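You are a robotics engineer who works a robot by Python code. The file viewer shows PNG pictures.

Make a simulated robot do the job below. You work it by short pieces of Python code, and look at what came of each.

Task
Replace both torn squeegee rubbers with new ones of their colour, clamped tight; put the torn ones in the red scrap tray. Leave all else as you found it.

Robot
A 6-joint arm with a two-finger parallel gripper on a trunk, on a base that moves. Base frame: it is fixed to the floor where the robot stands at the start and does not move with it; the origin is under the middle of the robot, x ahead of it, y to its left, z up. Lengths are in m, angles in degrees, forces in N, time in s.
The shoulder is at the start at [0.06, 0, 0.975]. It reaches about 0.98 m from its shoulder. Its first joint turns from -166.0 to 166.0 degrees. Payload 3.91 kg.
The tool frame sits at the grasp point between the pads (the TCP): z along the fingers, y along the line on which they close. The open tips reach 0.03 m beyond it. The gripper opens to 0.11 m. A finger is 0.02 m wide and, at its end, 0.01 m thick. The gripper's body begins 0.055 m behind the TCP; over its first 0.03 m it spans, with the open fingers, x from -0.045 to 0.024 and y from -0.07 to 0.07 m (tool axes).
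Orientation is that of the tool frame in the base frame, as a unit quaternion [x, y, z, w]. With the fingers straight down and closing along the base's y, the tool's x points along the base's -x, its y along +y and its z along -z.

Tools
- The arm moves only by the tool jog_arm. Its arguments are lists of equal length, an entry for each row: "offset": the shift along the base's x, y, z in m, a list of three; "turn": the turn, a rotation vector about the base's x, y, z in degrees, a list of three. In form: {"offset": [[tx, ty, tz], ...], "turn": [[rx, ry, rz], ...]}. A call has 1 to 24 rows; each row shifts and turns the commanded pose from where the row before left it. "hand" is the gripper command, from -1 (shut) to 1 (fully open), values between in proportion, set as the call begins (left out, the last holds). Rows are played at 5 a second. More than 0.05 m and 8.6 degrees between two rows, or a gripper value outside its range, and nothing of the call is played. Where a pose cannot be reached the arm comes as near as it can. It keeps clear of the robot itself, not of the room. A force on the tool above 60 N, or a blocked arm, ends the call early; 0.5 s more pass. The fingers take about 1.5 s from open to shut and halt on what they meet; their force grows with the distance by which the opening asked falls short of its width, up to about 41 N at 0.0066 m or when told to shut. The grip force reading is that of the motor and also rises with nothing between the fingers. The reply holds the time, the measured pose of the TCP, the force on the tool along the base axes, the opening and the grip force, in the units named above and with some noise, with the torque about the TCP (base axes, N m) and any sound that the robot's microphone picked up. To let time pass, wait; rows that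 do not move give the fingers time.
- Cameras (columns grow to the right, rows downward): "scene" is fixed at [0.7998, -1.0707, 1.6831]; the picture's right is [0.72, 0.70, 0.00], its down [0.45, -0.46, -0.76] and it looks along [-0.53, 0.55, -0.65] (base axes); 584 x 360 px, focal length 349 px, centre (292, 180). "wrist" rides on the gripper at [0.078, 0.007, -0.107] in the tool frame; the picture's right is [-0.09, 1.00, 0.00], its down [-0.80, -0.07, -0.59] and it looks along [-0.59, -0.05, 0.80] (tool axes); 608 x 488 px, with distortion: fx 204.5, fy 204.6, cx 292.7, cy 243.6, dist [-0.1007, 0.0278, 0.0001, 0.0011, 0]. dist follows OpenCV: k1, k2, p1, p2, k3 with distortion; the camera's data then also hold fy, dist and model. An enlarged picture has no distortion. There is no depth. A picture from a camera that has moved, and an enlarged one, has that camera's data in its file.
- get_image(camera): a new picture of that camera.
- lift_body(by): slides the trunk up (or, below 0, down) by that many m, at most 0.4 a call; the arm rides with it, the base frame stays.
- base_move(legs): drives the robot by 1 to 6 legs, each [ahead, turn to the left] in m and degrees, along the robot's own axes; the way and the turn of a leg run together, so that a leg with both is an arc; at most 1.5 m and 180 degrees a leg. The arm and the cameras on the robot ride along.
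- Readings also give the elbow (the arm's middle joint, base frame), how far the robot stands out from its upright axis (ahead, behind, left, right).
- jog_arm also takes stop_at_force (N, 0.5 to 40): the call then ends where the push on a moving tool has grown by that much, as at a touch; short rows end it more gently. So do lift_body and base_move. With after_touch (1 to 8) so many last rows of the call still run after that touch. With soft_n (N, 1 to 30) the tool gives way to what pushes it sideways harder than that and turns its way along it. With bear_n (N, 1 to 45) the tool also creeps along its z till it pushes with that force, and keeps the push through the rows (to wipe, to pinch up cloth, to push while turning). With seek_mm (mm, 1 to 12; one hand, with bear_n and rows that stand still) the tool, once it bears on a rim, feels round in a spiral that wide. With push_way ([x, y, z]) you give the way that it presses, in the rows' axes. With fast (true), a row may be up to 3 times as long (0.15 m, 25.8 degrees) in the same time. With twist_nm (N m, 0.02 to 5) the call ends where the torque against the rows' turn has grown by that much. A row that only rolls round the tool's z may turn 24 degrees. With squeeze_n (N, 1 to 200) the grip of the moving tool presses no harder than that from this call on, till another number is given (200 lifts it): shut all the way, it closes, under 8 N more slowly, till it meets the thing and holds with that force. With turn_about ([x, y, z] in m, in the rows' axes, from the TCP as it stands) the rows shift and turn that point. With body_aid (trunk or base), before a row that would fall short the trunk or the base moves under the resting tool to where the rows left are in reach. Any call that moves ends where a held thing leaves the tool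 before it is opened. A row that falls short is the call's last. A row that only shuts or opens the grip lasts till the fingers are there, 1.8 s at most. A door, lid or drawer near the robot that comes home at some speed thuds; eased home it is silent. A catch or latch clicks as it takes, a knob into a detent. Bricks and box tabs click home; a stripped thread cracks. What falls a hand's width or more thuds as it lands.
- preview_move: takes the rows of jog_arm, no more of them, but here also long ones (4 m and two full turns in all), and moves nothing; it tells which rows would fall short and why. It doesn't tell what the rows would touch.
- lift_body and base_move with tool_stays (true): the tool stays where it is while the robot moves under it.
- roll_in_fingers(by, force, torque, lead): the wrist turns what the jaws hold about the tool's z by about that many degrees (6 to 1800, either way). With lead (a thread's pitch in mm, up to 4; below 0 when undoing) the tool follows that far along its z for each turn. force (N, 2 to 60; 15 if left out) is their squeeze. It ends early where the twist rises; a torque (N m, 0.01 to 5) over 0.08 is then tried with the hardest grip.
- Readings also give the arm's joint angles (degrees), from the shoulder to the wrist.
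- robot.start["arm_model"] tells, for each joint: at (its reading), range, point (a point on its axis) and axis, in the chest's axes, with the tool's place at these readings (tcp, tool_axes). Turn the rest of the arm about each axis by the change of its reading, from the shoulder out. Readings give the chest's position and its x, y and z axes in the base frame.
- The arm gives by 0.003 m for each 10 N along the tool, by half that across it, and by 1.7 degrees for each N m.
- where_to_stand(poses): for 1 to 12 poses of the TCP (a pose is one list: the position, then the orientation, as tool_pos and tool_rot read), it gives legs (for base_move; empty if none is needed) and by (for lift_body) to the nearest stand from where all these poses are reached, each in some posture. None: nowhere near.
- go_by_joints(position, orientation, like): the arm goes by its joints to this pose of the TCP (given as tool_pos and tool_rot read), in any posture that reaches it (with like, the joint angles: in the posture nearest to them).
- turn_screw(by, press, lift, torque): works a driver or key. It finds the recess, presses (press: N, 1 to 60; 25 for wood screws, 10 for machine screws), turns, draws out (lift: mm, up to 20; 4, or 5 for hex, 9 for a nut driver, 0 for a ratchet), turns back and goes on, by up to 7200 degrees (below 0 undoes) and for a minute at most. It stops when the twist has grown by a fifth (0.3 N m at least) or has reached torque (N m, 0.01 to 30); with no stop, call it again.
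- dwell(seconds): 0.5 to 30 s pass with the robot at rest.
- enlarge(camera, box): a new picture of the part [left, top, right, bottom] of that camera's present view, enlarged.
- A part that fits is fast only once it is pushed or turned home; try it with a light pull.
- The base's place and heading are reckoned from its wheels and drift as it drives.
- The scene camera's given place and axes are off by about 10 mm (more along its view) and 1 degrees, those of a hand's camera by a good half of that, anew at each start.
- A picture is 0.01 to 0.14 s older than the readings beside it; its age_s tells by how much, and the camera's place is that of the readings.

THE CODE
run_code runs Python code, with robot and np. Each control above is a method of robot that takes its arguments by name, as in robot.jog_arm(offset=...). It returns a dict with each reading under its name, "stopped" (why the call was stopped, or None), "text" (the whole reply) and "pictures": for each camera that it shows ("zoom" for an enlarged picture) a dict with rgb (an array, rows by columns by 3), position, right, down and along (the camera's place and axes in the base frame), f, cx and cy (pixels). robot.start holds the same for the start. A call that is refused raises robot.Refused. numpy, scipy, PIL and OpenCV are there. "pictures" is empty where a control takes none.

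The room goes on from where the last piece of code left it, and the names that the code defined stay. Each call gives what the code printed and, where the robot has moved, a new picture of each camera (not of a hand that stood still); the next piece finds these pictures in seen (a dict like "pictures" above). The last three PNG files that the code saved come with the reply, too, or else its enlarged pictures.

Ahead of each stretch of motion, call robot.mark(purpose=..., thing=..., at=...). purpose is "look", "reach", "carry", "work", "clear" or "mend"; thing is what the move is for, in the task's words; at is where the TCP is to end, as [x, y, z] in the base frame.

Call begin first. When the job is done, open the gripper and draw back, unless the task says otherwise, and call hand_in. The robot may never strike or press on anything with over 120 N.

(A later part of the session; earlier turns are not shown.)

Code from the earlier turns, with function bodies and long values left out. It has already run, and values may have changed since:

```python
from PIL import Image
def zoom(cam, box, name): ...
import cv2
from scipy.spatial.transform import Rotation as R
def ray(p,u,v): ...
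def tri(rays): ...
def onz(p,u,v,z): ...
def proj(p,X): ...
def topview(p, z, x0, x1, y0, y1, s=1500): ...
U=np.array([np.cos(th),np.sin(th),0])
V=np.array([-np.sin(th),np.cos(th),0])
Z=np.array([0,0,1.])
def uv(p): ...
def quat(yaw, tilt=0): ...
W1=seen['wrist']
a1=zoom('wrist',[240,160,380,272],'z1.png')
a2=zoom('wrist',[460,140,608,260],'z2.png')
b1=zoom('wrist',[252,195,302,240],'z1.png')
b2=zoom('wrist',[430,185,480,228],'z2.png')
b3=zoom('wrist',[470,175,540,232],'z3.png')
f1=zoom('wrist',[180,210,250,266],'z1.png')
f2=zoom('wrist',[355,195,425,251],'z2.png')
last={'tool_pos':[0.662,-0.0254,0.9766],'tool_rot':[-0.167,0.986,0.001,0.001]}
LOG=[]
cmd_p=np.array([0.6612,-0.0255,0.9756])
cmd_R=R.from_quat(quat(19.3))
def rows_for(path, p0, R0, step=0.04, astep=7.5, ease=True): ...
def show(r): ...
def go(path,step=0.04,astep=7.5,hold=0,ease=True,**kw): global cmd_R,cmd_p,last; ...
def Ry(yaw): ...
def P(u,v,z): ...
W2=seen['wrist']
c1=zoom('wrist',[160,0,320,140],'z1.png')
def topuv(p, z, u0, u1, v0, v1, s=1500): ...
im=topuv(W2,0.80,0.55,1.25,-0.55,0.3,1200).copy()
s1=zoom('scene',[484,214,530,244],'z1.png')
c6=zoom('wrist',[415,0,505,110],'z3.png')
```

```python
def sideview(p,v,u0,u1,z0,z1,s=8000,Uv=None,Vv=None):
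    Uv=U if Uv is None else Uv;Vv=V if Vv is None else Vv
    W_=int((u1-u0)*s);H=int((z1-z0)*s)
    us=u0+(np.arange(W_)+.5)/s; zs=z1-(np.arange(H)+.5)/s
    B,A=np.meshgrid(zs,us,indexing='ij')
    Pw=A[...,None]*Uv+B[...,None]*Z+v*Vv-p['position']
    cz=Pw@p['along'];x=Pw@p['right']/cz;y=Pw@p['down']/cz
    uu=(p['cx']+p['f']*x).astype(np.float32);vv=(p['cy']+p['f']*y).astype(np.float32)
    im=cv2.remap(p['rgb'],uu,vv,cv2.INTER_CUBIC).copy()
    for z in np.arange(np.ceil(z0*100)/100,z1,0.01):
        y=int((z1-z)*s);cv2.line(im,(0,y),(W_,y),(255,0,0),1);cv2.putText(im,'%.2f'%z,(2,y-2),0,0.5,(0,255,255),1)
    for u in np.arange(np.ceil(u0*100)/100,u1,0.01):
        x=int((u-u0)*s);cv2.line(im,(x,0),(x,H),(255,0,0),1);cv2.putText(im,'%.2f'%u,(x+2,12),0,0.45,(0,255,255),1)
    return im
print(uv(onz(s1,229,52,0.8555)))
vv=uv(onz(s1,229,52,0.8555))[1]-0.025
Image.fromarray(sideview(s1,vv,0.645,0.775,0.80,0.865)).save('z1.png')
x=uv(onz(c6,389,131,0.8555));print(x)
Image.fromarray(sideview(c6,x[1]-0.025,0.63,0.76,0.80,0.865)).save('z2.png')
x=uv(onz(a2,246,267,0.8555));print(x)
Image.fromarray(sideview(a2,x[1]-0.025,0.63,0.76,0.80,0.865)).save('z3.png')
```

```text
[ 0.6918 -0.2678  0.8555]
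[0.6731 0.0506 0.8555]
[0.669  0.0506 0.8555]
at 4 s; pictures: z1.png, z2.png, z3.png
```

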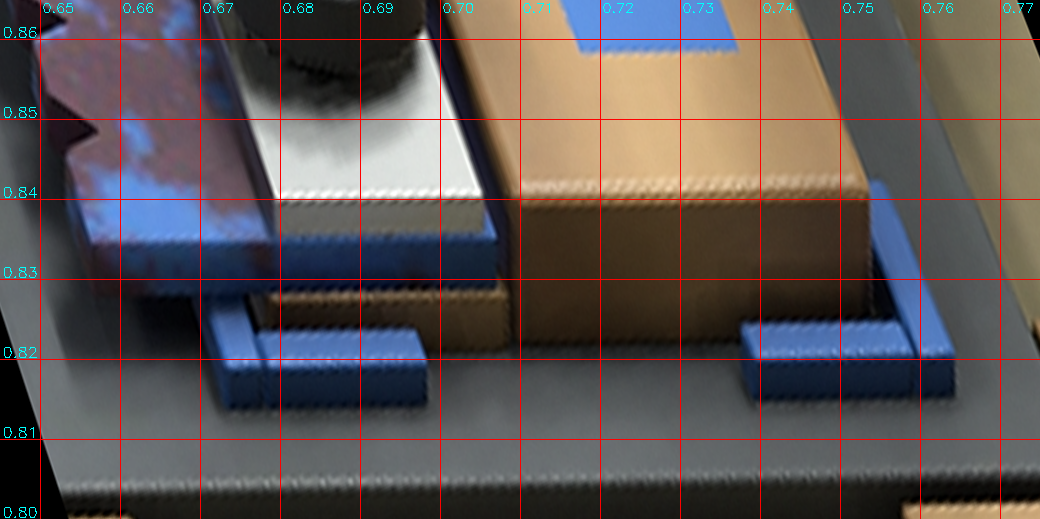

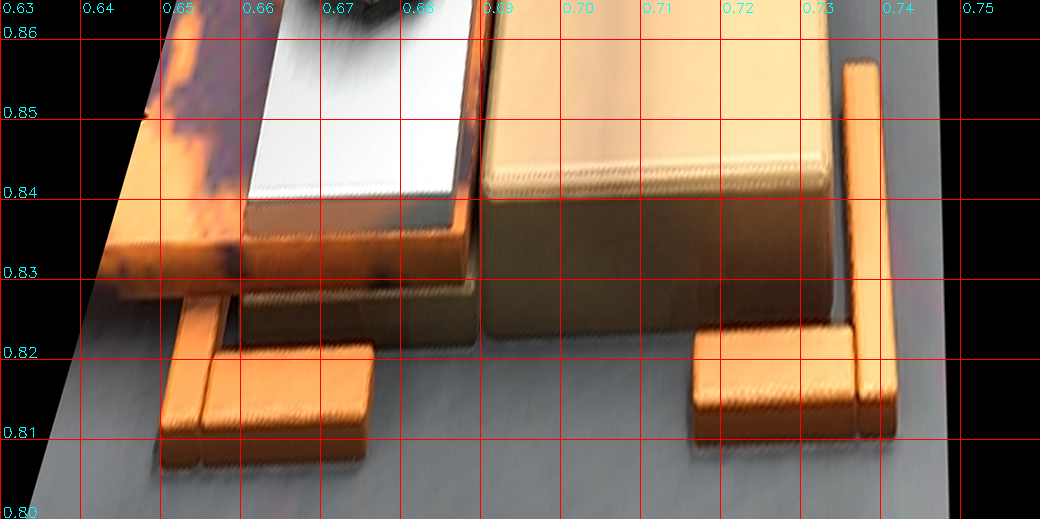

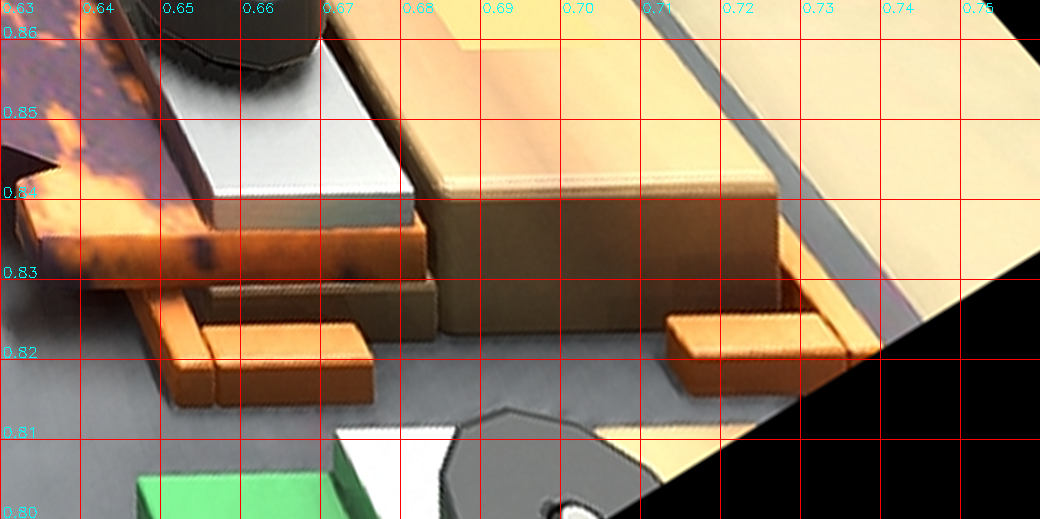

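```python
def zoom_at(X,half=40,name=None,cam='wrist',base=None):
    base=base or robot.get_image(camera=cam)['pictures'][cam]
    c=proj(base,X);H_,W_=base['rgb'].shape[:2]
    hx=half;hy=half*H_/W_
    box=[max(0,c[0]-hx),max(0,c[1]-hy),min(W_,c[0]+hx),min(H_,c[1]+hy)]
    z=robot.enlarge(camera=cam,box=[int(round(b)) for b in box])['pictures']['zoom']
    if name: Image.fromarray(z['rgb']).save(name)
    return z
studs0={'bn':P(0.6786,-0.263,.8555),'bf':P(0.6767,-0.1827,.8555),'gn':P(0.675,-0.106,.8555),'gf':P(0.674,-0.026,.8555),'on':P(0.672,0.0506,.8555),'of':P(0.670,0.1306,.8555)}
V2={k:zoom_at(x,35,base=W2) for k,x in studs0.items()}
V2['yel']=zoom_at(P(0.86,-0.2,0.80),48,'z1.png',base=W2)
V2['ora']=zoom_at(P(0.855,0.17,0.80),55,'z2.png',base=W2)
V2['blu']=zoom_at(P(1.0,0.06,0.80),45,base=W2)
def sheet(ps,name,cols=3,sc=0.6):
    ims=[cv2.resize(p['rgb'],None,fx=sc,fy=sc,interpolation=cv2.INTER_AREA) for p in ps]
    while len(ims)%cols: ims.append(np.zeros_like(ims[0]))
    Image.fromarray(np.vstack([np.hstack(ims[i:i+cols]) for i in range(0,len(ims),cols)])).save(name)
sheet([V2[k] for k in studs0],'z3.png')
```

```text
at 4 s; pictures: z1.png, z2.png, z3.png
```

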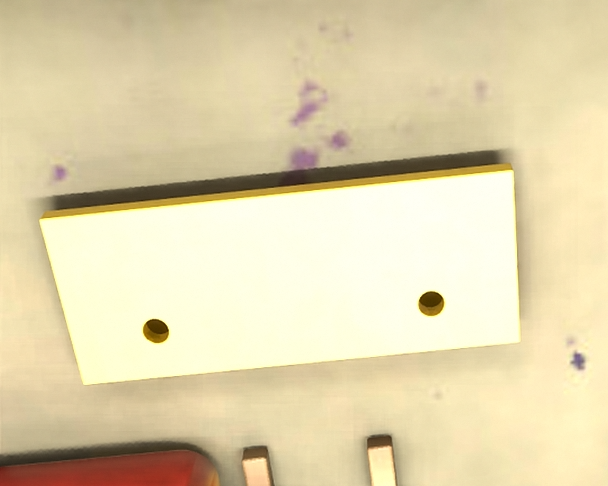

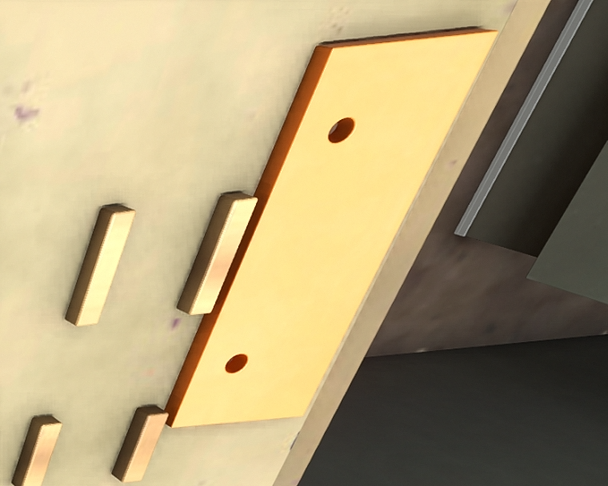

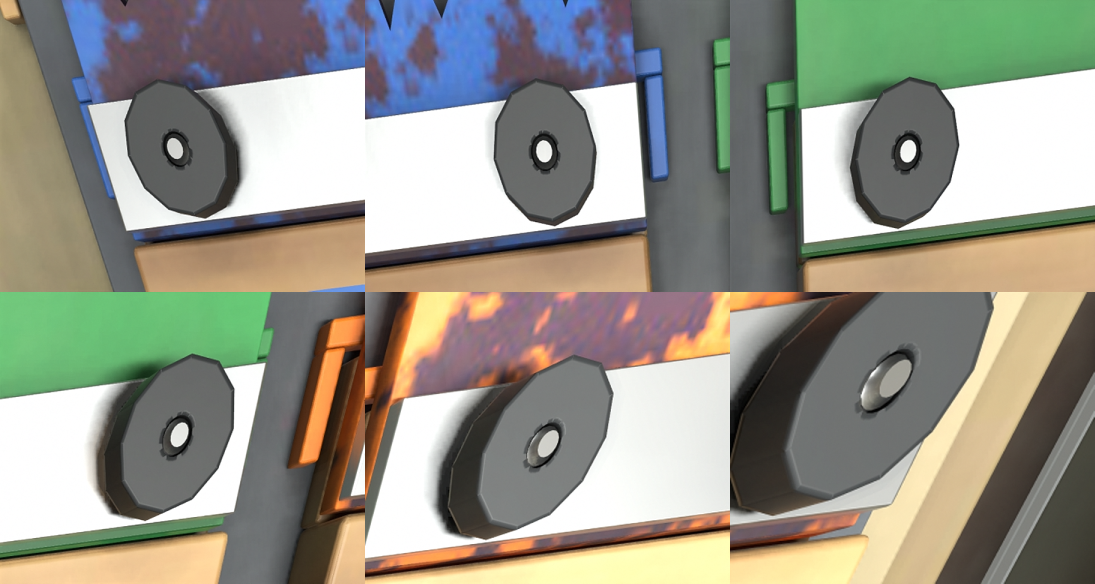

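```python
def hand(w): return float(np.clip(2*w/0.11-1,-1,1))
V2['tray']=zoom_at(P(1.0,-0.33,0.80),70,base=W2)
tgt=P(0.676,-0.263,0.925)
robot.mark(purpose="reach", thing="first thumb nut of the blue squeegee", at=list(P(0.676,-0.263,0.874)))
r=go([(P(0.69,-0.255,0.96),Ry(20.2)),(tgt,Ry(20.2))],hand=hand(0.046))
```

```text
t 6.4 pos [ 0.7257 -0.0321  0.9241] uv [ 0.6771 -0.2631  0.9241] cmd-meas [-0.0011 -0.0003  0.0009] eul [20.3  0.   0.2] F [-0.4, -0.3, -0.2] M [-0.01, -0.01, 0.01] w 0.0459 gf 0.1 J [31.8, 11.7, 0.0, 122.2, 0.2, 46.2, -33.1] stopped None
   > joints allow a turn about the tool's z of: [200.0, -140.0]
at 6 s; pictures: scene, wrist, 060_zoom.png
```

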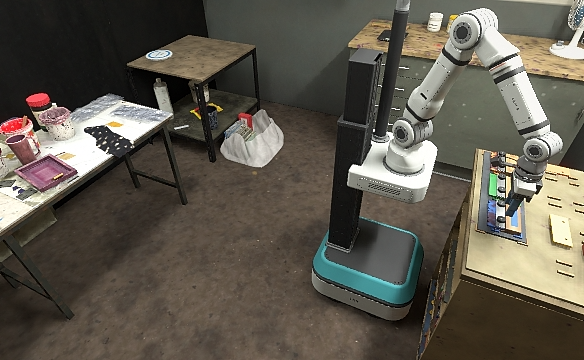

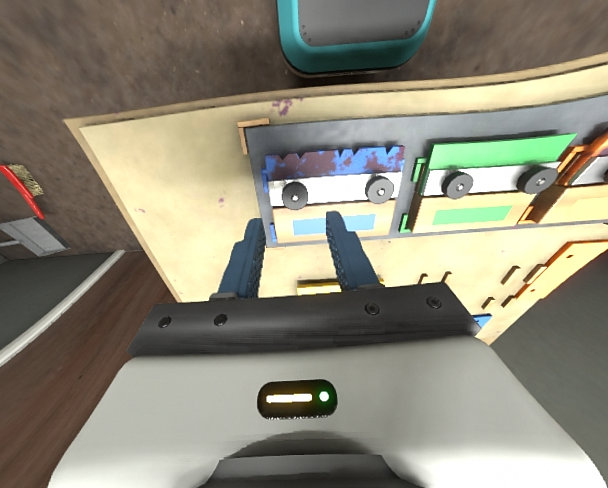

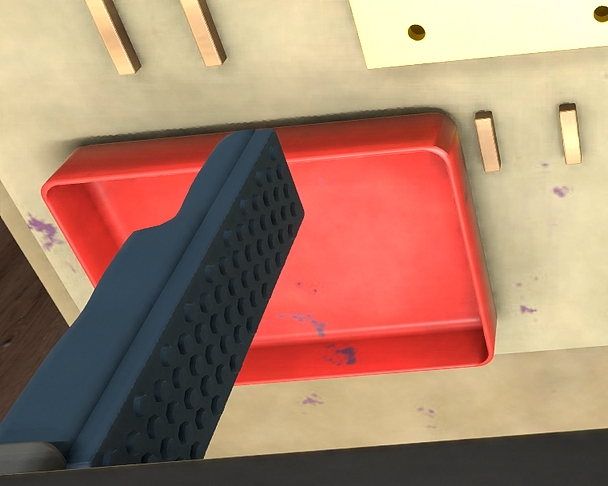

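```python
W3=seen['wrist']
V3={k:zoom_at(x,35,base=W3) for k,x in studs0.items() if k in('bn','bf','gn','gf')}
sheet([V3[k] for k in V3],'z3.png',cols=2,sc=0.9)
f3=zoom('wrist',[225,205,295,261],'z1.png')
f4=zoom('wrist',[305,200,375,256],'z2.png')
def tcp_from_cam(p):
    Rc=np.stack([p['right'],p['down'],p['along']],1)
    Rtool=Rc@RCT0.T
    return p['position']-Rtool@np.array([0.078,0.007,-0.107]),Rtool
p0=robot.start['pictures']['wrist']
RCT0=np.diag([-1,1,-1.])@np.stack([p0['right'],p0['down'],p0['along']],1)
u_,_,vt=np.linalg.svd(RCT0);RCT0=u_@vt
print(RCT0)
for p,t in [(p0,robot.start['tool_pos']),(W1,[0.662,-0.0254,0.9766]),(W2,LOG[0]['tool_pos']),(W3,LOG[1]['tool_pos']),(LOG[0]['pictures']['wrist'],LOG[0]['tool_pos']),(LOG[1]['pictures']['wrist'],LOG[1]['tool_pos'])]:
    a,Rm=tcp_from_cam(p);print(a,a-np.array(t),uv(a),(R.from_matrix(Rm)*R.from_quat([0,1,0,0]).inv()).as_euler('zyx',degrees=True))
```

```text
[[-0.0883 -0.8014 -0.5915]
 [ 0.9961 -0.071  -0.0525]
 [ 0.     -0.5939  0.8046]]
Traceback (most recent call last):
  File "code19", line 14, in <module>
    for p,t in [(p0,robot.start['tool_pos']),(W1,[0.662,-0.0254,0.9766]),(W2,LOG[0]['tool_pos']),(W3,LOG[1]['tool_pos']),(LOG[0]['pictures']['wrist'],LOG[0]['tool_pos']),(LOG[1]['pictures']['wrist'],LOG[1]['tool_pos'])]:
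                                                                                                                          ~~~~~~~~~~~~~~~~~~^^^^^^^^^
KeyError: 'wrist'
at 6 s; pictures: z3.png, z1.png, z2.png
```

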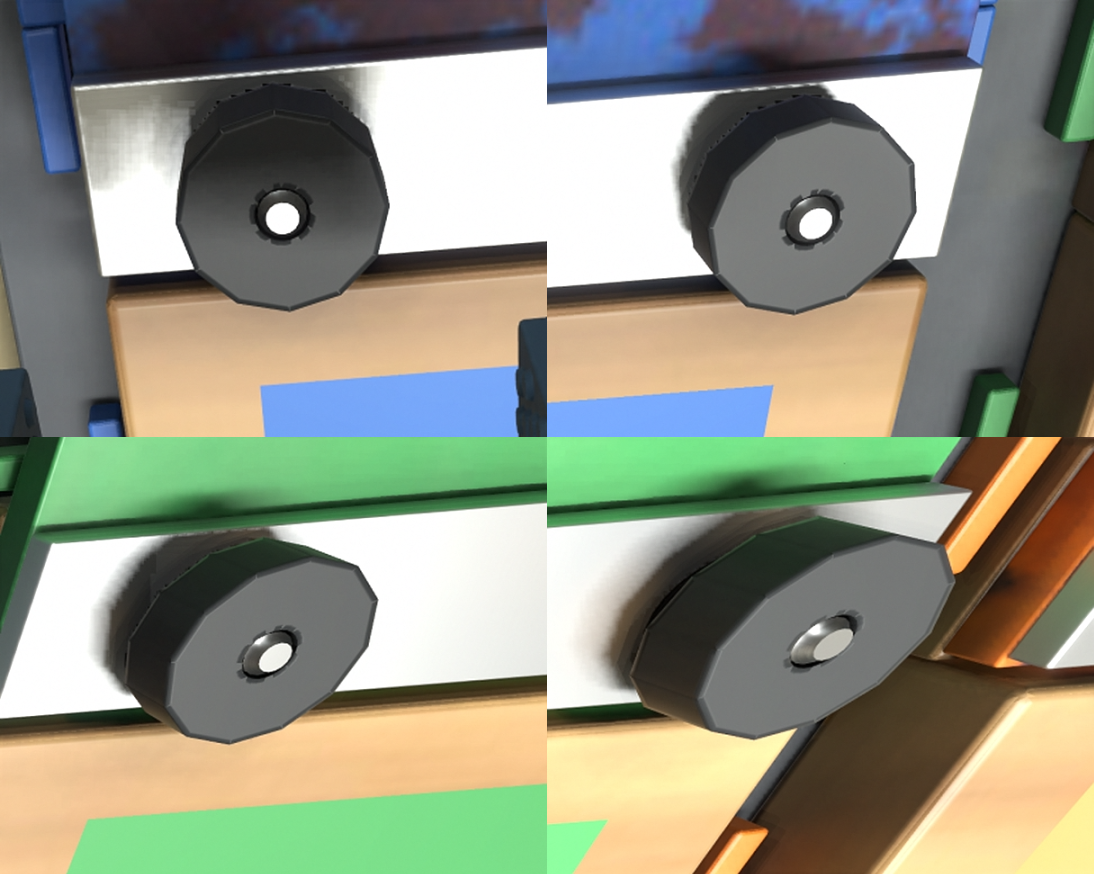

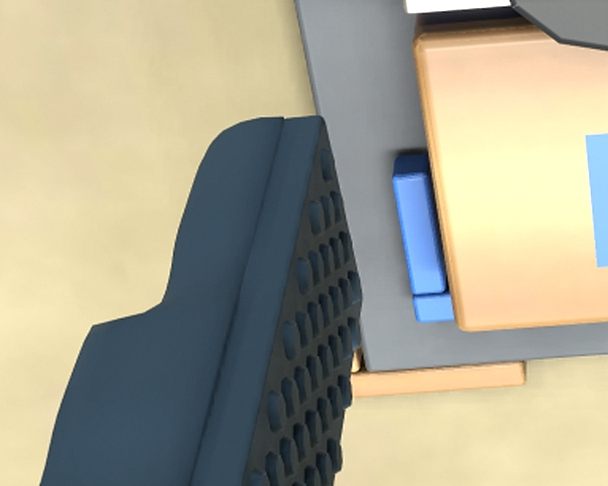

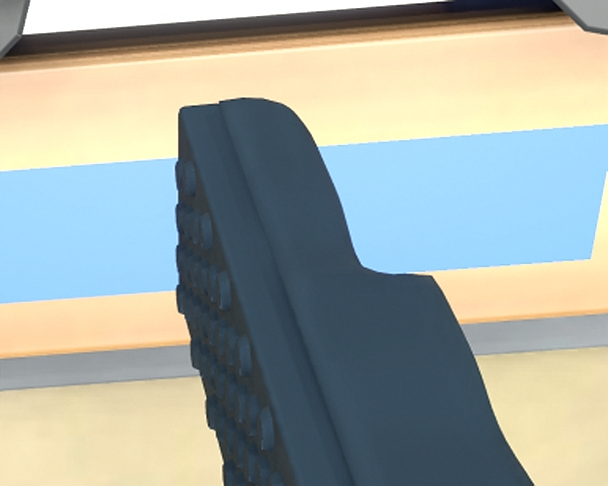

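```python
for p,t in [(p0,robot.start['tool_pos']),(W1,[0.662,-0.0254,0.9766]),(W2,LOG[0]['tool_pos']),(W3,LOG[1]['tool_pos'])]:
    a,Rm=tcp_from_cam(p);print(a,a-np.array(t),uv(a),(R.from_matrix(Rm)*R.from_quat([0,1,0,0]).inv()).as_euler('zyx',degrees=True))
def blob(p,g,tol=18):
    im=cv2.GaussianBlur(p['rgb'],(0,0),0.7);g=(int(round(g[0])),int(round(g[1])))
    m=np.zeros((im.shape[0]+2,im.shape[1]+2),np.uint8)
    cv2.floodFill(im.copy(),m,g,0,(tol,)*3,(tol,)*3,4|cv2.FLOODFILL_FIXED_RANGE|cv2.FLOODFILL_MASK_ONLY|(1<<8))
    ys,xs=np.nonzero(m[1:-1,1:-1]);return np.array([xs.mean()+.5,ys.mean()+.5]),len(xs)
OBS=[]  # (view, point, picture, px)
def add(view,pt_,p,g,auto=True):
    if auto:
        c,n=blob(p,g);print(view,pt_,g,c,n)
        if np.linalg.norm(c-np.array(g))>6: c=np.array(g,float)
    else: c=np.array(g,float)
    OBS.append((view,pt_,p,c))
add(1,'bn',b1,(304,335));add(1,'bf',a1,(424,265));add(1,'gn',f2,(373,180));add(1,'gf',b2,(330,289));add(1,'on',b3,(388,261));add(1,'of',a2,(504,242))
for k,g in [('bn',(175,148)),('bf',(544-365,151)),('gn',(908-730,151)),('gf',(179,434-292)),('on',(548-365,441-292)),('of',(895-730,377-292))]:
    add(2,k,V2[k],(g[0]/0.6,g[1]/0.6))
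for k,g in [('bn',(282,218)),('bf',(816-547,224)),('gn',(274,658-437)),('gf',(833-547,644-437))]:
    add(3,k,V3[k],(g[0]/0.9,g[1]/0.9))
for n,a,b in [('l1',(a1,163,346),(c1,225,335)),('l2',(a1,426,323),(c1,437,308)),('l3',(a1,169,391),(c1,240,392)),('l4',(a1,426,370),(c1,443,367)),
  ('r1',(a1,68,161),(c1,115,114)),('r2',(a1,498,120),(c1,469,62)),('bc1',(a1,79,235),(c1,135,196)),('bc2',(a1,495,196),(c1,473,149)),('bc3',(a1,94,305),(c1,162,284)),('bc4',(a1,491,270),(c1,480,243)),('pl',(a1,4,73),(c1,60,38))]:
    add(1,n,a[0],a[1:],False);add(2,n,b[0],b[1:],False)
add(3,'l1',V3['bn'],(261/.9,386/.9),False);add(3,'l2',V3['bf'],((773-547)/.9,385/.9),False)
add(3,'bc1',V3['bn'],(75/.9,87/.9),False);add(3,'bc3',V3['bn'],(104/.9,276/.9),False)
add(3,'bc2',V3['bf'],((981-547)/.9,69/.9),False);add(3,'bc4',V3['bf'],((938-547)/.9,257/.9),False)
FING=[(f1,(357,112),(0.01,-0.055)),(f1,(419,284),(-0.01,-0.055)),(f2,(121,125),(0.01,0.055)),(f2,(96,305),(-0.01,0.055)),
      (f3,(324,115),(0.01,-0.023)),(f4,(179,107),(0.01,0.023)),(f3,(363,297),(-0.01,-0.023))]
from scipy.optimize import least_squares
VIEWS={1:W1,2:W2,3:W3}
def campose(ptool,Rtool,cal):
    Rc=Rtool@R.from_rotvec(cal[:3]).as_matrix()@RCT0
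    return ptool+Rtool@(np.array([0.078,0.007,-0.107])+cal[3:6]),Rc
def nxy(p,c):
    o,d=ray(p,*c);return np.array([d@p['right'],d@p['down']])/(d@p['along'])
def BA(verbose=True):
    names=sorted({o[1] for o in OBS});vs=sorted({o[0] for o in OBS})
    X0=[tri([ray(o[2],*o[3]) for o in OBS if o[1]==n])[0] for n in names]
    T={v:tcp_from_cam(VIEWS[v]) for v in vs}
    N=[nxy(o[2],o[3]) for o in OBS];NF=[nxy(f[0],f[1]) for f in FING]
    def res(x):
        cal=x[:6];fx=x[6:9];dv=x[9:9+6*len(vs)].reshape(-1,6);X=x[9+6*len(vs):].reshape(-1,3)
        out=[cal[:3]/0.012,cal[3:6]/0.005,fx/np.array([0.0005,0.0007,0.001]),(dv[:,:3]/0.0006).ravel(),(dv[:,3:]/0.001).ravel()]
        C={v:campose(T[v][0]+dv[i,:3],R.from_rotvec(dv[i,3:]).as_matrix()@T[v][1],cal) for i,v in enumerate(vs)}
        for o,n in zip(OBS,N):
            c,Rc=C[o[0]];q=Rc.T@(X[names.index(o[1])]-c);out.append((q[:2]/q[2]-n)/0.001)
        c,Rc=campose(np.zeros(3),np.eye(3),cal)
        for f,n in zip(FING,NF):
            q=Rc.T@(np.array([f[2][0]+np.sign(f[2][0])*fx[0],f[2][1]+np.sign(f[2][1])*fx[1],0.03+fx[2]])-c);out.append((q[:2]/q[2]-n)/0.0015)
        return np.concatenate(out)
    s=least_squares(res,np.concatenate([np.zeros(9+6*len(vs)),np.ravel(X0)]),x_scale=0.001)
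    cov=np.linalg.inv(s.jac.T@s.jac);sd=np.sqrt(np.diag(cov))
    X=dict(zip(names,s.x[9+6*len(vs):].reshape(-1,3)))
    if verbose:
        print('rms',np.sqrt(np.mean(s.fun**2)),'rot deg',np.degrees(s.x[:3]),np.degrees(sd[:3]),'pos mm',s.x[3:6]*1e3,sd[3:6]*1e3,'fing',s.x[6:9]*1e3)
        print('dv',s.x[9:9+6*len(vs)].reshape(-1,6)*1e3)
        for n in names: print(n,X[n],uv(X[n]))
        print(s.fun[-14:])
    return s.x[:6],X
CAL,PT=BA()
```

```text
[ 0.3522 -0.1898  0.9753] [ 0.0003 -0.0013 -0.0001] [ 0.2728 -0.2927  0.9753] [-0. -0.  0.]
[ 0.6627 -0.0248  0.9747] [ 0.0007  0.0006 -0.0019] [ 0.6197 -0.2359  0.9747] [19.346   0.1397  0.0547]
[0.8151 0.0971 1.0602] [0.0008 0.0006 0.0016] [ 0.8032 -0.1693  1.0602] [19.3116  0.0643 -0.0272]
[ 0.7271 -0.0334  0.9255] [ 0.0014 -0.0013  0.0014] [ 0.678  -0.2648  0.9255] [20.2793 -0.0881  0.1625]
1 bn (304, 335) [304.767 334.662] 648
1 bf (424, 265) [424.4213 265.1404] 89
1 gn (373, 180) [373.6071 180.9566] 392
1 gf (330, 289) [330.7221 289.4508] 671
1 on (388, 261) [388.3256 261.6635] 367
1 of (504, 242) [504.7245 243.3163] 98
2 bn (291.6666666666667, 246.66666666666669) [291.6962 247.4747] 632
2 bf (298.33333333333337, 251.66666666666669) [298.6773 252.3957] 671
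2 gn (296.6666666666667, 251.66666666666669) [297.0472 252.09  ] 678
2 gf (298.33333333333337, 236.66666666666669) [299.1634 237.9476] 811
2 on (305.0, 248.33333333333334) [305.4375 252.8906] 960
2 of (275.0, 141.66666666666669) [275.5147 144.3642] 1900
3 bn (313.3333333333333, 242.22222222222223) [314.0432 242.812 ] 891
3 bf (298.88888888888886, 248.88888888888889) [298.6915 248.6028] 846
3 gn (304.44444444444446, 245.55555555555554) [305.9792 244.9792] 722
3 gf (317.77777777777777, 230.0) [317.9756 230.5487] 862
rms 0.5033988984776594 rot deg [-0.5844 -0.3403  0.8219] [0.2783 0.2346 0.1809] pos mm [ 4.0129 -1.5705  4.3442] [0.6817 0.9338 1.2376] fing [-0.3336  0.5873 -0.1761]
dv [[ 0.4464 -0.4288  0.4226 -0.1553 -0.0918 -0.2543]
 [-0.0881  0.1042  0.0377 -0.0017 -0.1064  0.0651]
 [-0.3584  0.3246 -0.4603  0.1134  0.1037  0.0658]]
bc1 [ 0.7202 -0.0599  0.8348] [ 0.663  -0.2876  0.8348]
bc2 [0.678  0.0627 0.8352] [ 0.6623 -0.1579  0.8352]
bc3 [ 0.7446 -0.0515  0.8353] [ 0.6888 -0.2875  0.8353]
bc4 [0.7023 0.0715 0.8357] [ 0.6882 -0.1574  0.8357]
bf [0.6979 0.044  0.8505] [ 0.6752 -0.182   0.8505]
bn [ 0.7242 -0.0323  0.8507] [ 0.6757 -0.2627  0.8507]
gf [0.646  0.1941 0.8503] [ 0.6742 -0.0232  0.8503]
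gn [0.6723 0.1181 0.8506] [ 0.6746 -0.1037  0.8506]
l1 [ 0.7556 -0.0266  0.836 ] [ 0.7072 -0.2674  0.836 ]
l2 [0.726  0.0586 0.8362] [ 0.7065 -0.1772  0.8362]
l3 [ 0.7746 -0.0203  0.8358] [ 0.7272 -0.2676  0.8358]
l4 [0.7448 0.0653 0.8368] [ 0.7264 -0.177   0.8368]
of [0.5942 0.3439 0.8501] [0.6731 0.1353 0.8501]
on [0.6205 0.2681 0.8503] [0.6736 0.055  0.8503]
pl [ 0.6821 -0.0908  0.8143] [ 0.617  -0.3047  0.8143]
r1 [ 0.6989 -0.0671  0.8293] [ 0.6405 -0.2876  0.8293]
r2 [0.6565 0.056  0.8297] [ 0.6398 -0.1574  0.8297]
[ 0.1703  0.0228  0.4955 -0.426   0.3626 -0.3731  0.3211  0.4761 -0.4796
  0.1175 -0.7968  0.1594 -0.0367 -0.0372]
at 6 s; pictures: none, as the robot has not moved
```

```python
cmd_p=cmd_p+0.0017*U-0.0003*V-0.0002*Z
YAW=19.07
th=np.radians(YAW);U=np.array([np.cos(th),np.sin(th),0]);V=np.array([-np.sin(th),np.cos(th),0])
for k in ['bn','bf','gn','gf','on','of']: print(k,uv(PT[k]))
def fix(p,pose=None):
    # picture with the calibrated camera pose (pose: (tcp, Rmatrix) to use instead of the noisy reading)
    t,Rm=tcp_from_cam(p) if pose is None else pose
    c,Rc=campose(t,Rm,CAL)
    q=dict(p);q.update(position=c,right=Rc[:,0],down=Rc[:,1],along=Rc[:,2]);return q
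def here(): return (cmd_p.copy(),cmd_R.as_matrix())
q=fix(V3['bn'],(cmd_p,tcp_from_cam(W3)[1]));print(uv(onz(q,314.04,242.8,0.8505)), uv(cmd_p))
ST={k:PT[k].copy() for k in ['bn','bf','on','of']}
tgt=np.array([*ST['bn'][:2],0.8695])
robot.mark(purpose="reach", thing="first thumb nut of the blue squeegee", at=list(tgt))
r=go([(tgt+0.02*Z,Ry(YAW+5)),(tgt,Ry(YAW+8))],step=0.025)
```

```text
bn [ 0.6739 -0.2671  0.8507]
bf [ 0.674  -0.1864  0.8505]
gn [ 0.674  -0.108   0.8506]
gf [ 0.674  -0.0276  0.8503]
on [0.674  0.0506 0.8503]
of [0.674  0.1309 0.8501]
[ 0.6739 -0.2661  0.8505] [ 0.676  -0.2677  0.9248]
t 7.7 pos [ 0.7231 -0.0339  0.8689] uv [ 0.6723 -0.2683  0.8689] cmd-meas [0.0011 0.0016 0.0006] eul [27.2 -0.1 -0.1] F [-0.1, -0.1, -0.1] M [0.0, 0.0, 0.04] w 0.0459 gf 0.2 J [31.8, 17.2, 0.0, 125.6, -0.2, 37.1, -39.5] stopped None
   > joints allow a turn about the tool's z of: [210.0, -130.0]
at 8 s; pictures: scene, wrist
```

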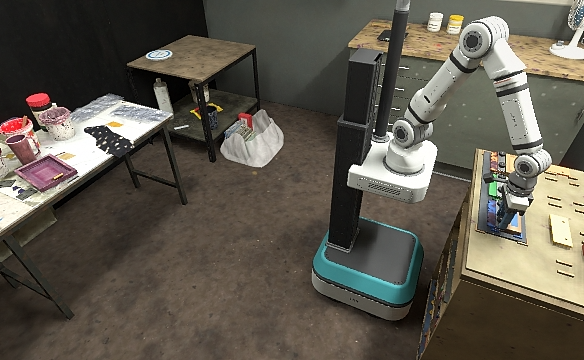

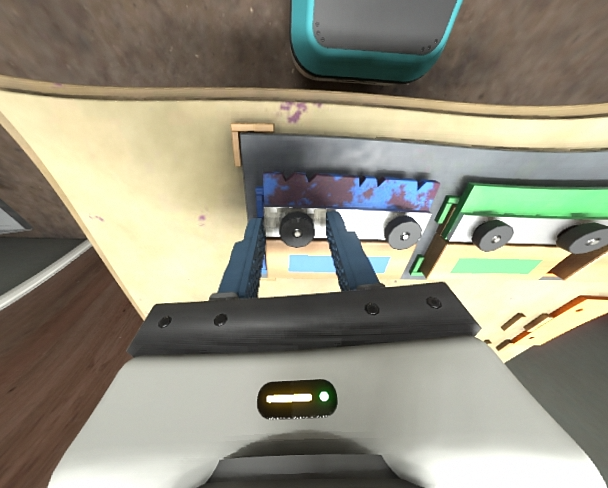

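```python
W4=seen['wrist'];VIEWS[4]=W4
V4={k:zoom_at(PT[k],38,base=fix(W4)) for k in ('bn','bf','gn','gf')}
for k in V4:
    g=proj(fix(V4[k]),PT[k]);add(4,k,V4[k],g)
CAL,PT=BA()
def intool(p,px,ztool):
    q=fix(p,(np.zeros(3),np.eye(3)));o,d=ray(q,*px);return o+d*(ztool-o[2])/d[2]
print(intool(V4['bn'],OBS[-4][3],0.8695-0.8505))
Image.fromarray(V4['bn']['rgb']).save('z1.png')
```

```text
4 bn [305.284  241.8125] [315.2538 233.4154] 1182
4 bf [292.0372 241.8846] [308.4781 234.5554] 957
4 gn [309.0783 247.1767] [309.5 248. ] 6
4 gf [383.4024 242.2455] [373.9599 242.0328] 137
rms 0.4789850509855895 rot deg [-0.5857 -0.3387  0.8212] [0.2271 0.1925 0.1638] pos mm [ 4.0096 -1.5748  4.3414] [0.6166 0.7762 1.217 ] fing [-0.3337  0.5875 -0.176 ]
dv [[ 0.4472 -0.4282  0.4272 -0.1471 -0.0897 -0.2646]
 [-0.0892  0.1026  0.035   0.0027 -0.105   0.068 ]
 [-0.3629  0.3275 -0.4537  0.1072  0.1022  0.0448]
 [ 0.0049 -0.0019 -0.0085 -0.0057 -0.0023  0.0285]]
bc1 [ 0.7202 -0.0599  0.8348] [ 0.6612 -0.2919  0.8348]
bc2 [0.678  0.0627 0.8352] [ 0.6612 -0.1622  0.8352]
bc3 [ 0.7446 -0.0515  0.8353] [ 0.687  -0.2919  0.8353]
bc4 [0.7023 0.0715 0.8357] [ 0.6871 -0.1619  0.8357]
bf [0.6979 0.044  0.8505] [ 0.674  -0.1864  0.8505]
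bn [ 0.7242 -0.0323  0.8507] [ 0.6739 -0.2671  0.8507]
gf [0.646  0.1942 0.8503] [ 0.674  -0.0276  0.8503]
gn [0.6723 0.1181 0.8507] [ 0.6739 -0.108   0.8507]
l1 [ 0.7556 -0.0266  0.836 ] [ 0.7055 -0.272   0.836 ]
l2 [0.726  0.0586 0.8362] [ 0.7053 -0.1818  0.8362]
l3 [ 0.7746 -0.0203  0.8358] [ 0.7254 -0.2723  0.8358]
l4 [0.7448 0.0653 0.8368] [ 0.7252 -0.1817  0.8368]
of [0.5942 0.3439 0.8501] [0.674  0.1309 0.8501]
on [0.6205 0.2681 0.8504] [0.674  0.0506 0.8504]
pl [ 0.6821 -0.0908  0.8143] [ 0.615  -0.3086  0.8143]
r1 [ 0.6989 -0.0671  0.8293] [ 0.6386 -0.2917  0.8293]
r2 [0.6565 0.056  0.8297] [ 0.6388 -0.1616  0.8297]
[ 0.1705  0.0227  0.494  -0.4251  0.3617 -0.3731  0.3202  0.4756 -0.4782
  0.1174 -0.795   0.1592 -0.0367 -0.0369]
[-0.0012  0.0007  0.019 ]
at 8 s; pictures: z1.png
```

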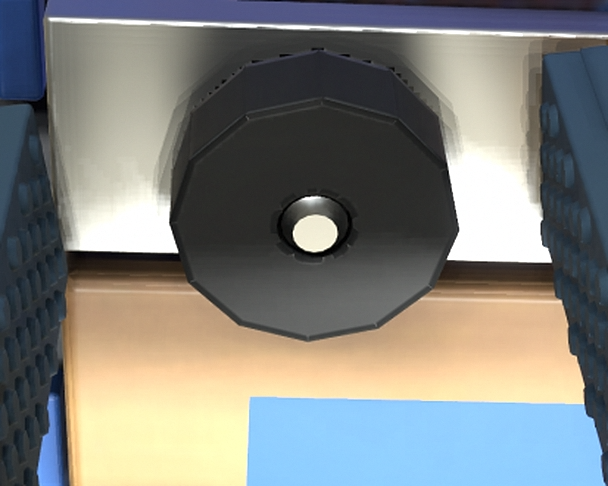

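```python
del OBS[-4:]
add(4,'bn',V4['bn'],(315,233));add(4,'bf',V4['bf'],(308,234))
sheet([V4['gn'],V4['gf']],'z1.png',cols=2,sc=1)
print(intool(V4['bn'],OBS[-2][3],0.8695-0.8505))
```

```text
4 bn (315, 233) [315.2376 233.4511] 1185
4 bf (308, 234) [308.4614 234.5501] 958
[-0.0004  0.0017  0.019 ]
at 8 s; pictures: z1.png
```

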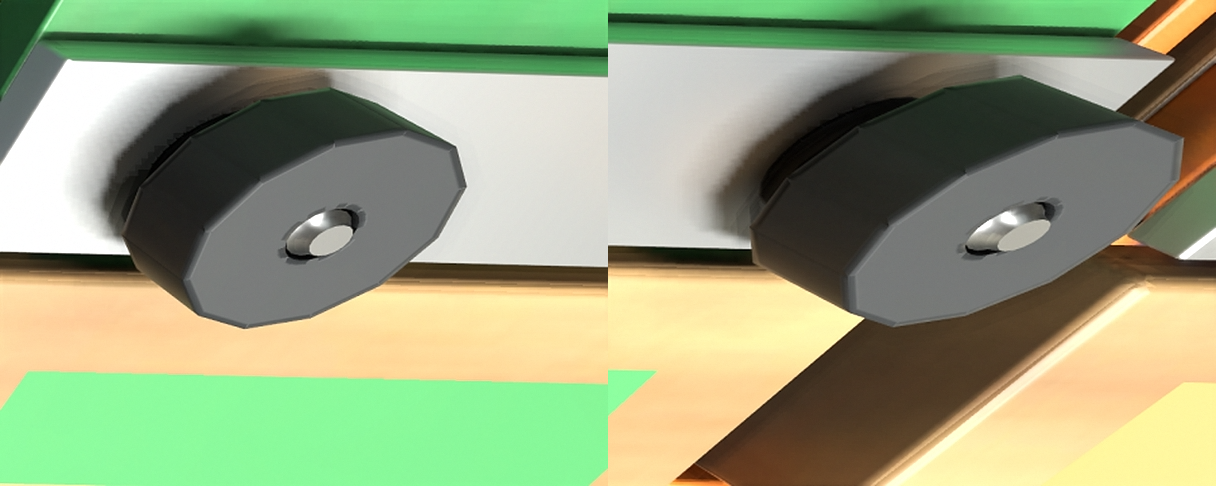

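```python
add(4,'gn',V4['gn'],(331,240));add(4,'gf',V4['gf'],(1023-608,235))
add(4,'l1',V4['bn'],(250,397),False);add(4,'bc1',V4['bn'],(48,18),False);add(4,'bc3',V4['bn'],(63,252),False)
CAL,PT=BA()
for zt in (0.017,0.019,0.021):print(intool(V4['bn'],(315.24,233.45),zt))
print(uv(tcp_from_cam(W4)[0]),uv(cmd_p))
```

```text
4 gn (331, 240) [331.0773 240.6746] 802
4 gf (415, 235) [415.8152 234.861 ] 917
rms 0.5256643071055791 rot deg [-0.7343 -0.0972  0.7561] [0.2233 0.1917 0.1619] pos mm [ 3.493  -2.0526  3.9458] [0.6149 0.7639 1.2172] fing [-0.3522  0.6059 -0.1567]
dv [[ 0.3254 -0.4252  0.8229 -0.0611 -0.0955  0.0877]
 [-0.221   0.043  -0.1846 -0.0528 -0.1158  0.1417]
 [-0.8021  0.4989 -0.2927  0.2486  0.2088  0.4384]
 [ 0.6977 -0.1168 -0.3456 -0.1112 -0.0394 -0.8274]]
bc1 [ 0.7194 -0.0597  0.8355] [ 0.6604 -0.2915  0.8355]
bc2 [0.677  0.0627 0.8361] [ 0.6603 -0.1619  0.8361]
bc3 [ 0.7436 -0.0511  0.8361] [ 0.6861 -0.2913  0.8361]
bc4 [0.7013 0.0715 0.8365] [ 0.6862 -0.1616  0.8365]
bf [0.697  0.044  0.8513] [ 0.6731 -0.1861  0.8513]
bn [ 0.7234 -0.0321  0.8512] [ 0.6732 -0.2667  0.8512]
gf [0.645  0.1938 0.8515] [ 0.6729 -0.0275  0.8515]
gn [0.6713 0.118  0.8515] [ 0.673  -0.1078  0.8515]
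l1 [ 0.7547 -0.0265  0.8362] [ 0.7046 -0.2716  0.8362]
l2 [0.725  0.0587 0.8368] [ 0.7043 -0.1814  0.8368]
l3 [ 0.7736 -0.0201  0.8361] [ 0.7245 -0.2718  0.8361]
l4 [0.7437 0.0653 0.8373] [ 0.7242 -0.1813  0.8373]
of [0.5931 0.3435 0.8516] [0.6727 0.1308 0.8516]
on [0.6194 0.2677 0.8516] [0.6728 0.0506 0.8516]
pl [ 0.6812 -0.0905  0.8152] [ 0.6142 -0.3081  0.8152]
r1 [ 0.6981 -0.0669  0.8301] [ 0.6379 -0.2913  0.8301]
r2 [0.6556 0.0559 0.8307] [ 0.6379 -0.1613  0.8307]
[ 0.2146  0.068   0.3271 -0.2817  0.2391 -0.4263  0.2494  0.3667 -0.319
  0.1194 -0.6055  0.1097 -0.0417  0.0235]
[0.0009 0.0017 0.017 ]
[-0.0004  0.0016  0.019 ]
[-0.0018  0.0016  0.021 ]
[ 0.6732 -0.2679  0.8691] [ 0.6739 -0.2671  0.8695]
at 8 s; pictures: none, as the robot has not moved
```

```python
robot.mark(purpose="work", thing="first thumb nut of the blue squeegee", at=list(cmd_p))
r=go([(cmd_p+cmd_R.apply([0,0.0015,0]),cmd_R)],hand=hand(0.036))
r=robot.roll_in_fingers(by=-720,force=20,torque=1.5,lead=-1.0)
show(r)
```

```text
t 8.4 pos [ 0.724  -0.0308  0.8696] uv [ 0.6742 -0.2657  0.8696] cmd-meas [-0.0005 -0.0001 -0.0001] eul [27.2 -0.1 -0.1] F [0.6, -1.0, -0.1] M [0.0, 0.0, -0.01] w 0.036 gf 0.0 J [31.6, 17.2, 0.0, 125.7, -0.2, 37.0, -39.3] stopped None
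   > joints allow a turn about the tool's z of: [210.0, -130.0]
t 69.5 pos [ 0.7226 -0.0321  0.8746] uv [ 0.6725 -0.2664  0.8746] cmd-meas [ 0.0009  0.0012 -0.0051] eul [26.6  0.4 -0.3] F [-0.1, 0.2, -0.1] M [0.03, 0.0, 0.03] w 0.0393 gf 0.1 J [31.7, 16.8, 0.0, 125.2, -0.6, 38.4, -38.5] stopped None
   > mean force: [0.2, -0.26, -0.23]
   > fingers rolled: -720.0
   > strokes: 6
at 69 s; pictures: scene, wrist
```

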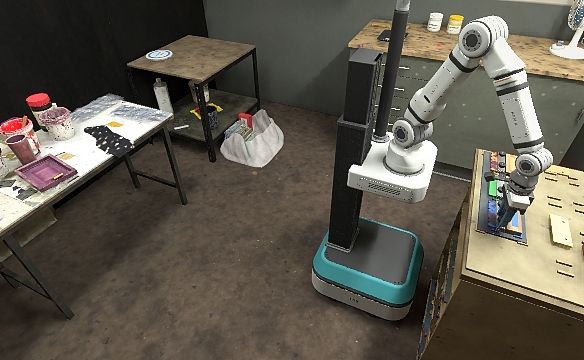

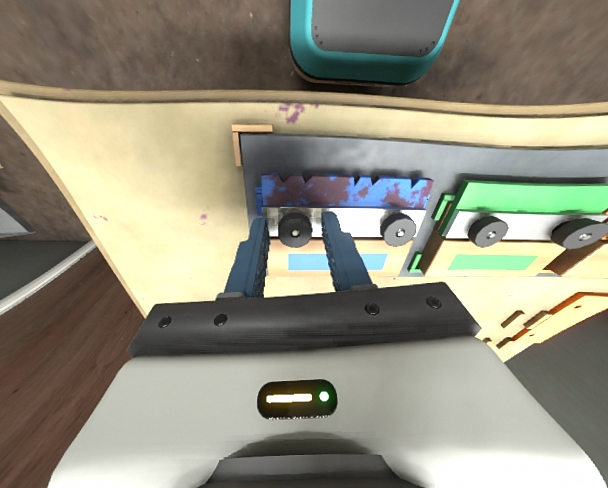

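```python
W5=seen['wrist']
V5={k:zoom_at(PT[k],38,base=fix(W5)) for k in ('bn','bf','gn')}
Image.fromarray(V5['bn']['rgb']).save('z1.png')
Image.fromarray(V5['bf']['rgb']).save('z2.png')
s3=zoom('scene',[484,210,530,240],'z3.png')
print(uv(tcp_from_cam(W5)[0]))
for k in V5: print(k,proj(fix(V5[k]),PT[k]))
```

```text
[ 0.6735 -0.2669  0.8744]
bn [307.663 244.896]
bf [295.1832 248.6655]
gn [306.5266 243.4131]
at 69 s; pictures: z1.png, z2.png, z3.png
```

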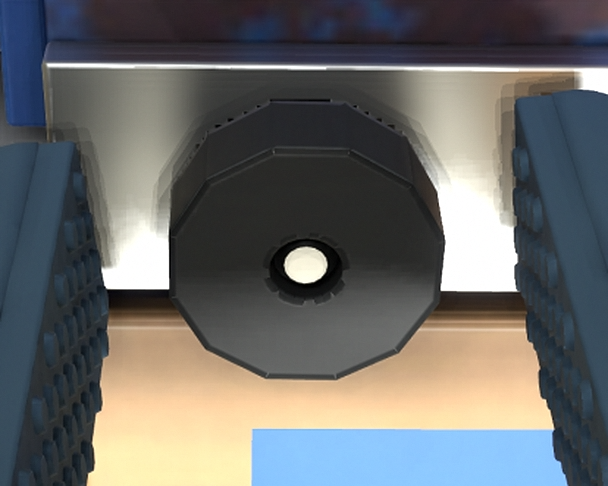

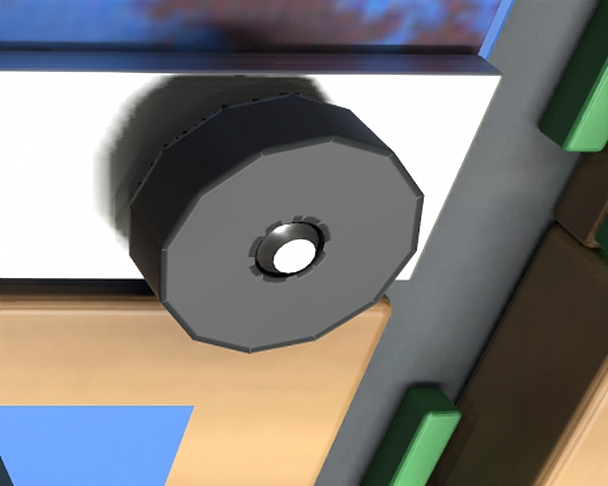

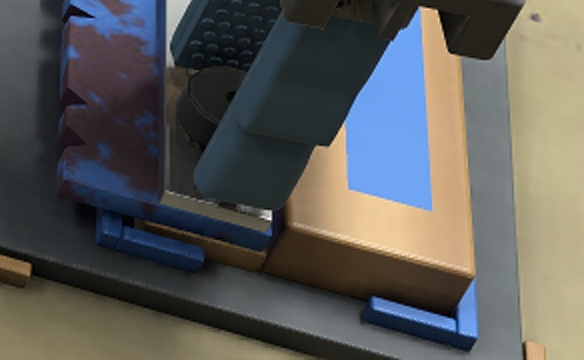

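```python
def circfit(pts):
    pts=np.array(pts)[:,:2];A=np.c_[2*pts,np.ones(len(pts))];b=(pts**2).sum(1)
    s=np.linalg.lstsq(A,b,rcond=None)[0];return s[:2],np.sqrt(s[2]+s[0]**2+s[1]**2)
def nutheight(p,verts,tip,ztip=0.8513):
    q=fix(p);T=onz(q,*tip,ztip);best=None
    for z in np.arange(0.845,0.866,0.0001):
        c,rr=circfit([onz(q,*v,z) for v in verts]);e=np.linalg.norm(c-T[:2])
        if best is None or e<best[0]:best=(e,z,rr)
    return best,uv(T)
print(nutheight(V4['bn'],[(322,98),(397,117),(446,165),(459,231),(432,289),(376,328),(308,340),(242,324),(190,282),(172,221),(191,159),(246,115)],(315.2,233.4)))
print(nutheight(V5['bn'],[(275,147),(349,149),(413,183),(445,241),(439,303),(397,353),(335,380),(267,378),(207,348),(170,295),(169,233),(207,178)],blob(V5['bn'],(306,265))[0]))
print(nutheight(V5['bf'],[(334,137),(392,153),(423,195),(417,250),(375,303),(312,340),(250,352),(196,339),(164,303),(162,251),(199,195),(263,153)],blob(V5['bf'],(294,255))[0]))
```

```text
((np.float64(8.989653277905825e-05), np.float64(0.8499999999999994), np.float64(0.013037212220929519)), array([ 0.6726, -0.2664,  0.8513]))
((np.float64(5.765918682921972e-05), np.float64(0.8513999999999993), np.float64(0.013239573288506393)), array([ 0.6757, -0.2668,  0.8513]))
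((np.float64(3.1695197964346976e-05), np.float64(0.8501999999999994), np.float64(0.012955915772086135)), array([ 0.674 , -0.1859,  0.8513]))
at 69 s; pictures: none, as the robot has not moved
```

```python
cmd_p=P(0.673,-0.2666,0.8745); cur_yaw=26.8; cmd_R=Ry(cur_yaw)
def rollrows(d,mx=23.5):
    n=int(np.ceil(abs(d)/mx));
    if n>=4:
        n+=1;w_=np.ones(n);w_[0]=w_[-1]=0.5
    else: w_=np.ones(max(n,1))
    return [[0,0,float(x)] for x in w_/w_.sum()*d]
def brief(r,tag=''):
    print(tag,'t',r['time_s'],'uv',uv(np.array(r['tool_pos'])),'F',r['contact_force'],'M',r['moment'],'w',r['grip_width'],'gf',r['gripper_force'],'j7',r['joint angles'][-1],r['stopped'] or '')
def roll_to(yaw,w,shift=(0,0,0),**kw):
    global cur_yaw,cmd_R,cmd_p,last
    t=[[0,0,0]]+rollrows(yaw-cur_yaw);o=[[0,0,0]]*len(t)
    if np.linalg.norm(shift)>0: t=t+[[0,0,0]];o=o+[list(map(float,shift))]
    r=robot.jog_arm(offset=o,turn=t,hand=hand(w),**kw)
    cur_yaw=yaw;cmd_R=Ry(yaw);cmd_p=cmd_p+np.array(shift);last=r
    return r
WO,WC=0.034,0.0225
robot.mark(purpose="work", thing="first thumb nut of the blue squeegee", at=list(cmd_p))
r=roll_to(-63,WO,(0,0,-0.002));brief(r,'back')
r=roll_to(147,WC);brief(r,'turn')
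r=roll_to(-153,WO,(0,0,0.0005));brief(r,'back')
r=roll_to(147,WC);brief(r,'turn')
show(r)
```

```text
back t 71.5 uv [ 0.6724 -0.2667  0.8717] F [-0.6, 0.3, -0.9] M [0.0, 0.01, -0.01] w 0.0343 gf 0.0 j7 49.3 
turn t 74.3 uv [ 0.6717 -0.267   0.8712] F [-0.2, -0.4, 1.1] M [0.01, -0.03, -0.06] w 0.0235 gf 5.4 j7 -159.6 
back t 78.0 uv [ 0.6731 -0.2662  0.8696] F [0.9, 0.6, -0.2] M [-0.01, 0.0, 0.0] w 0.0338 gf 0.1 j7 140.0 
turn t 81.9 uv [ 0.674  -0.2678  0.872 ] F [-0.4, 0.6, -0.6] M [0.01, -0.02, 0.01] w 0.025 gf 15.4 j7 -159.2 
t 81.9 pos [ 0.7245 -0.0329  0.872 ] uv [ 0.674  -0.2678  0.872 ] cmd-meas [-0.0013  0.0008  0.001 ] eul [147.   -0.3  -0.2] F [-0.4, 0.6, -0.6] M [0.01, -0.02, 0.01] w 0.025 gf 15.4 J [31.8, 16.7, 0.0, 125.7, -0.4, 37.2, -159.2] stopped None
   > joints allow a turn about the tool's z of: [330.0, -10.0]
at 82 s; pictures: scene, wrist
```

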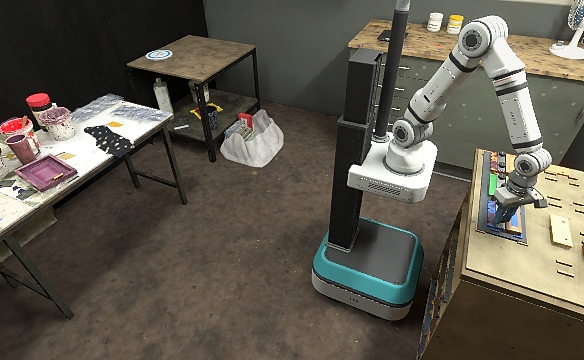

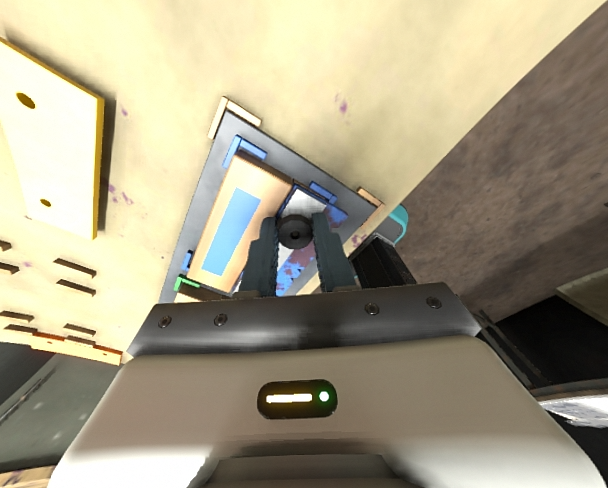

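```python
W6=seen['wrist']
V6={'bn':zoom_at(PT['bn'],38,'z1.png',base=fix(W6))}
V6['yel']=zoom('wrist',[0,30,200,250],'z2.png')
V6['cor']=zoom('wrist',[170,85,400,270],'z3.png')
print(uv(tcp_from_cam(W6)[0]))
```

```text
[ 0.6714 -0.2678  0.8728]
at 82 s; pictures: z1.png, z2.png, z3.png
```

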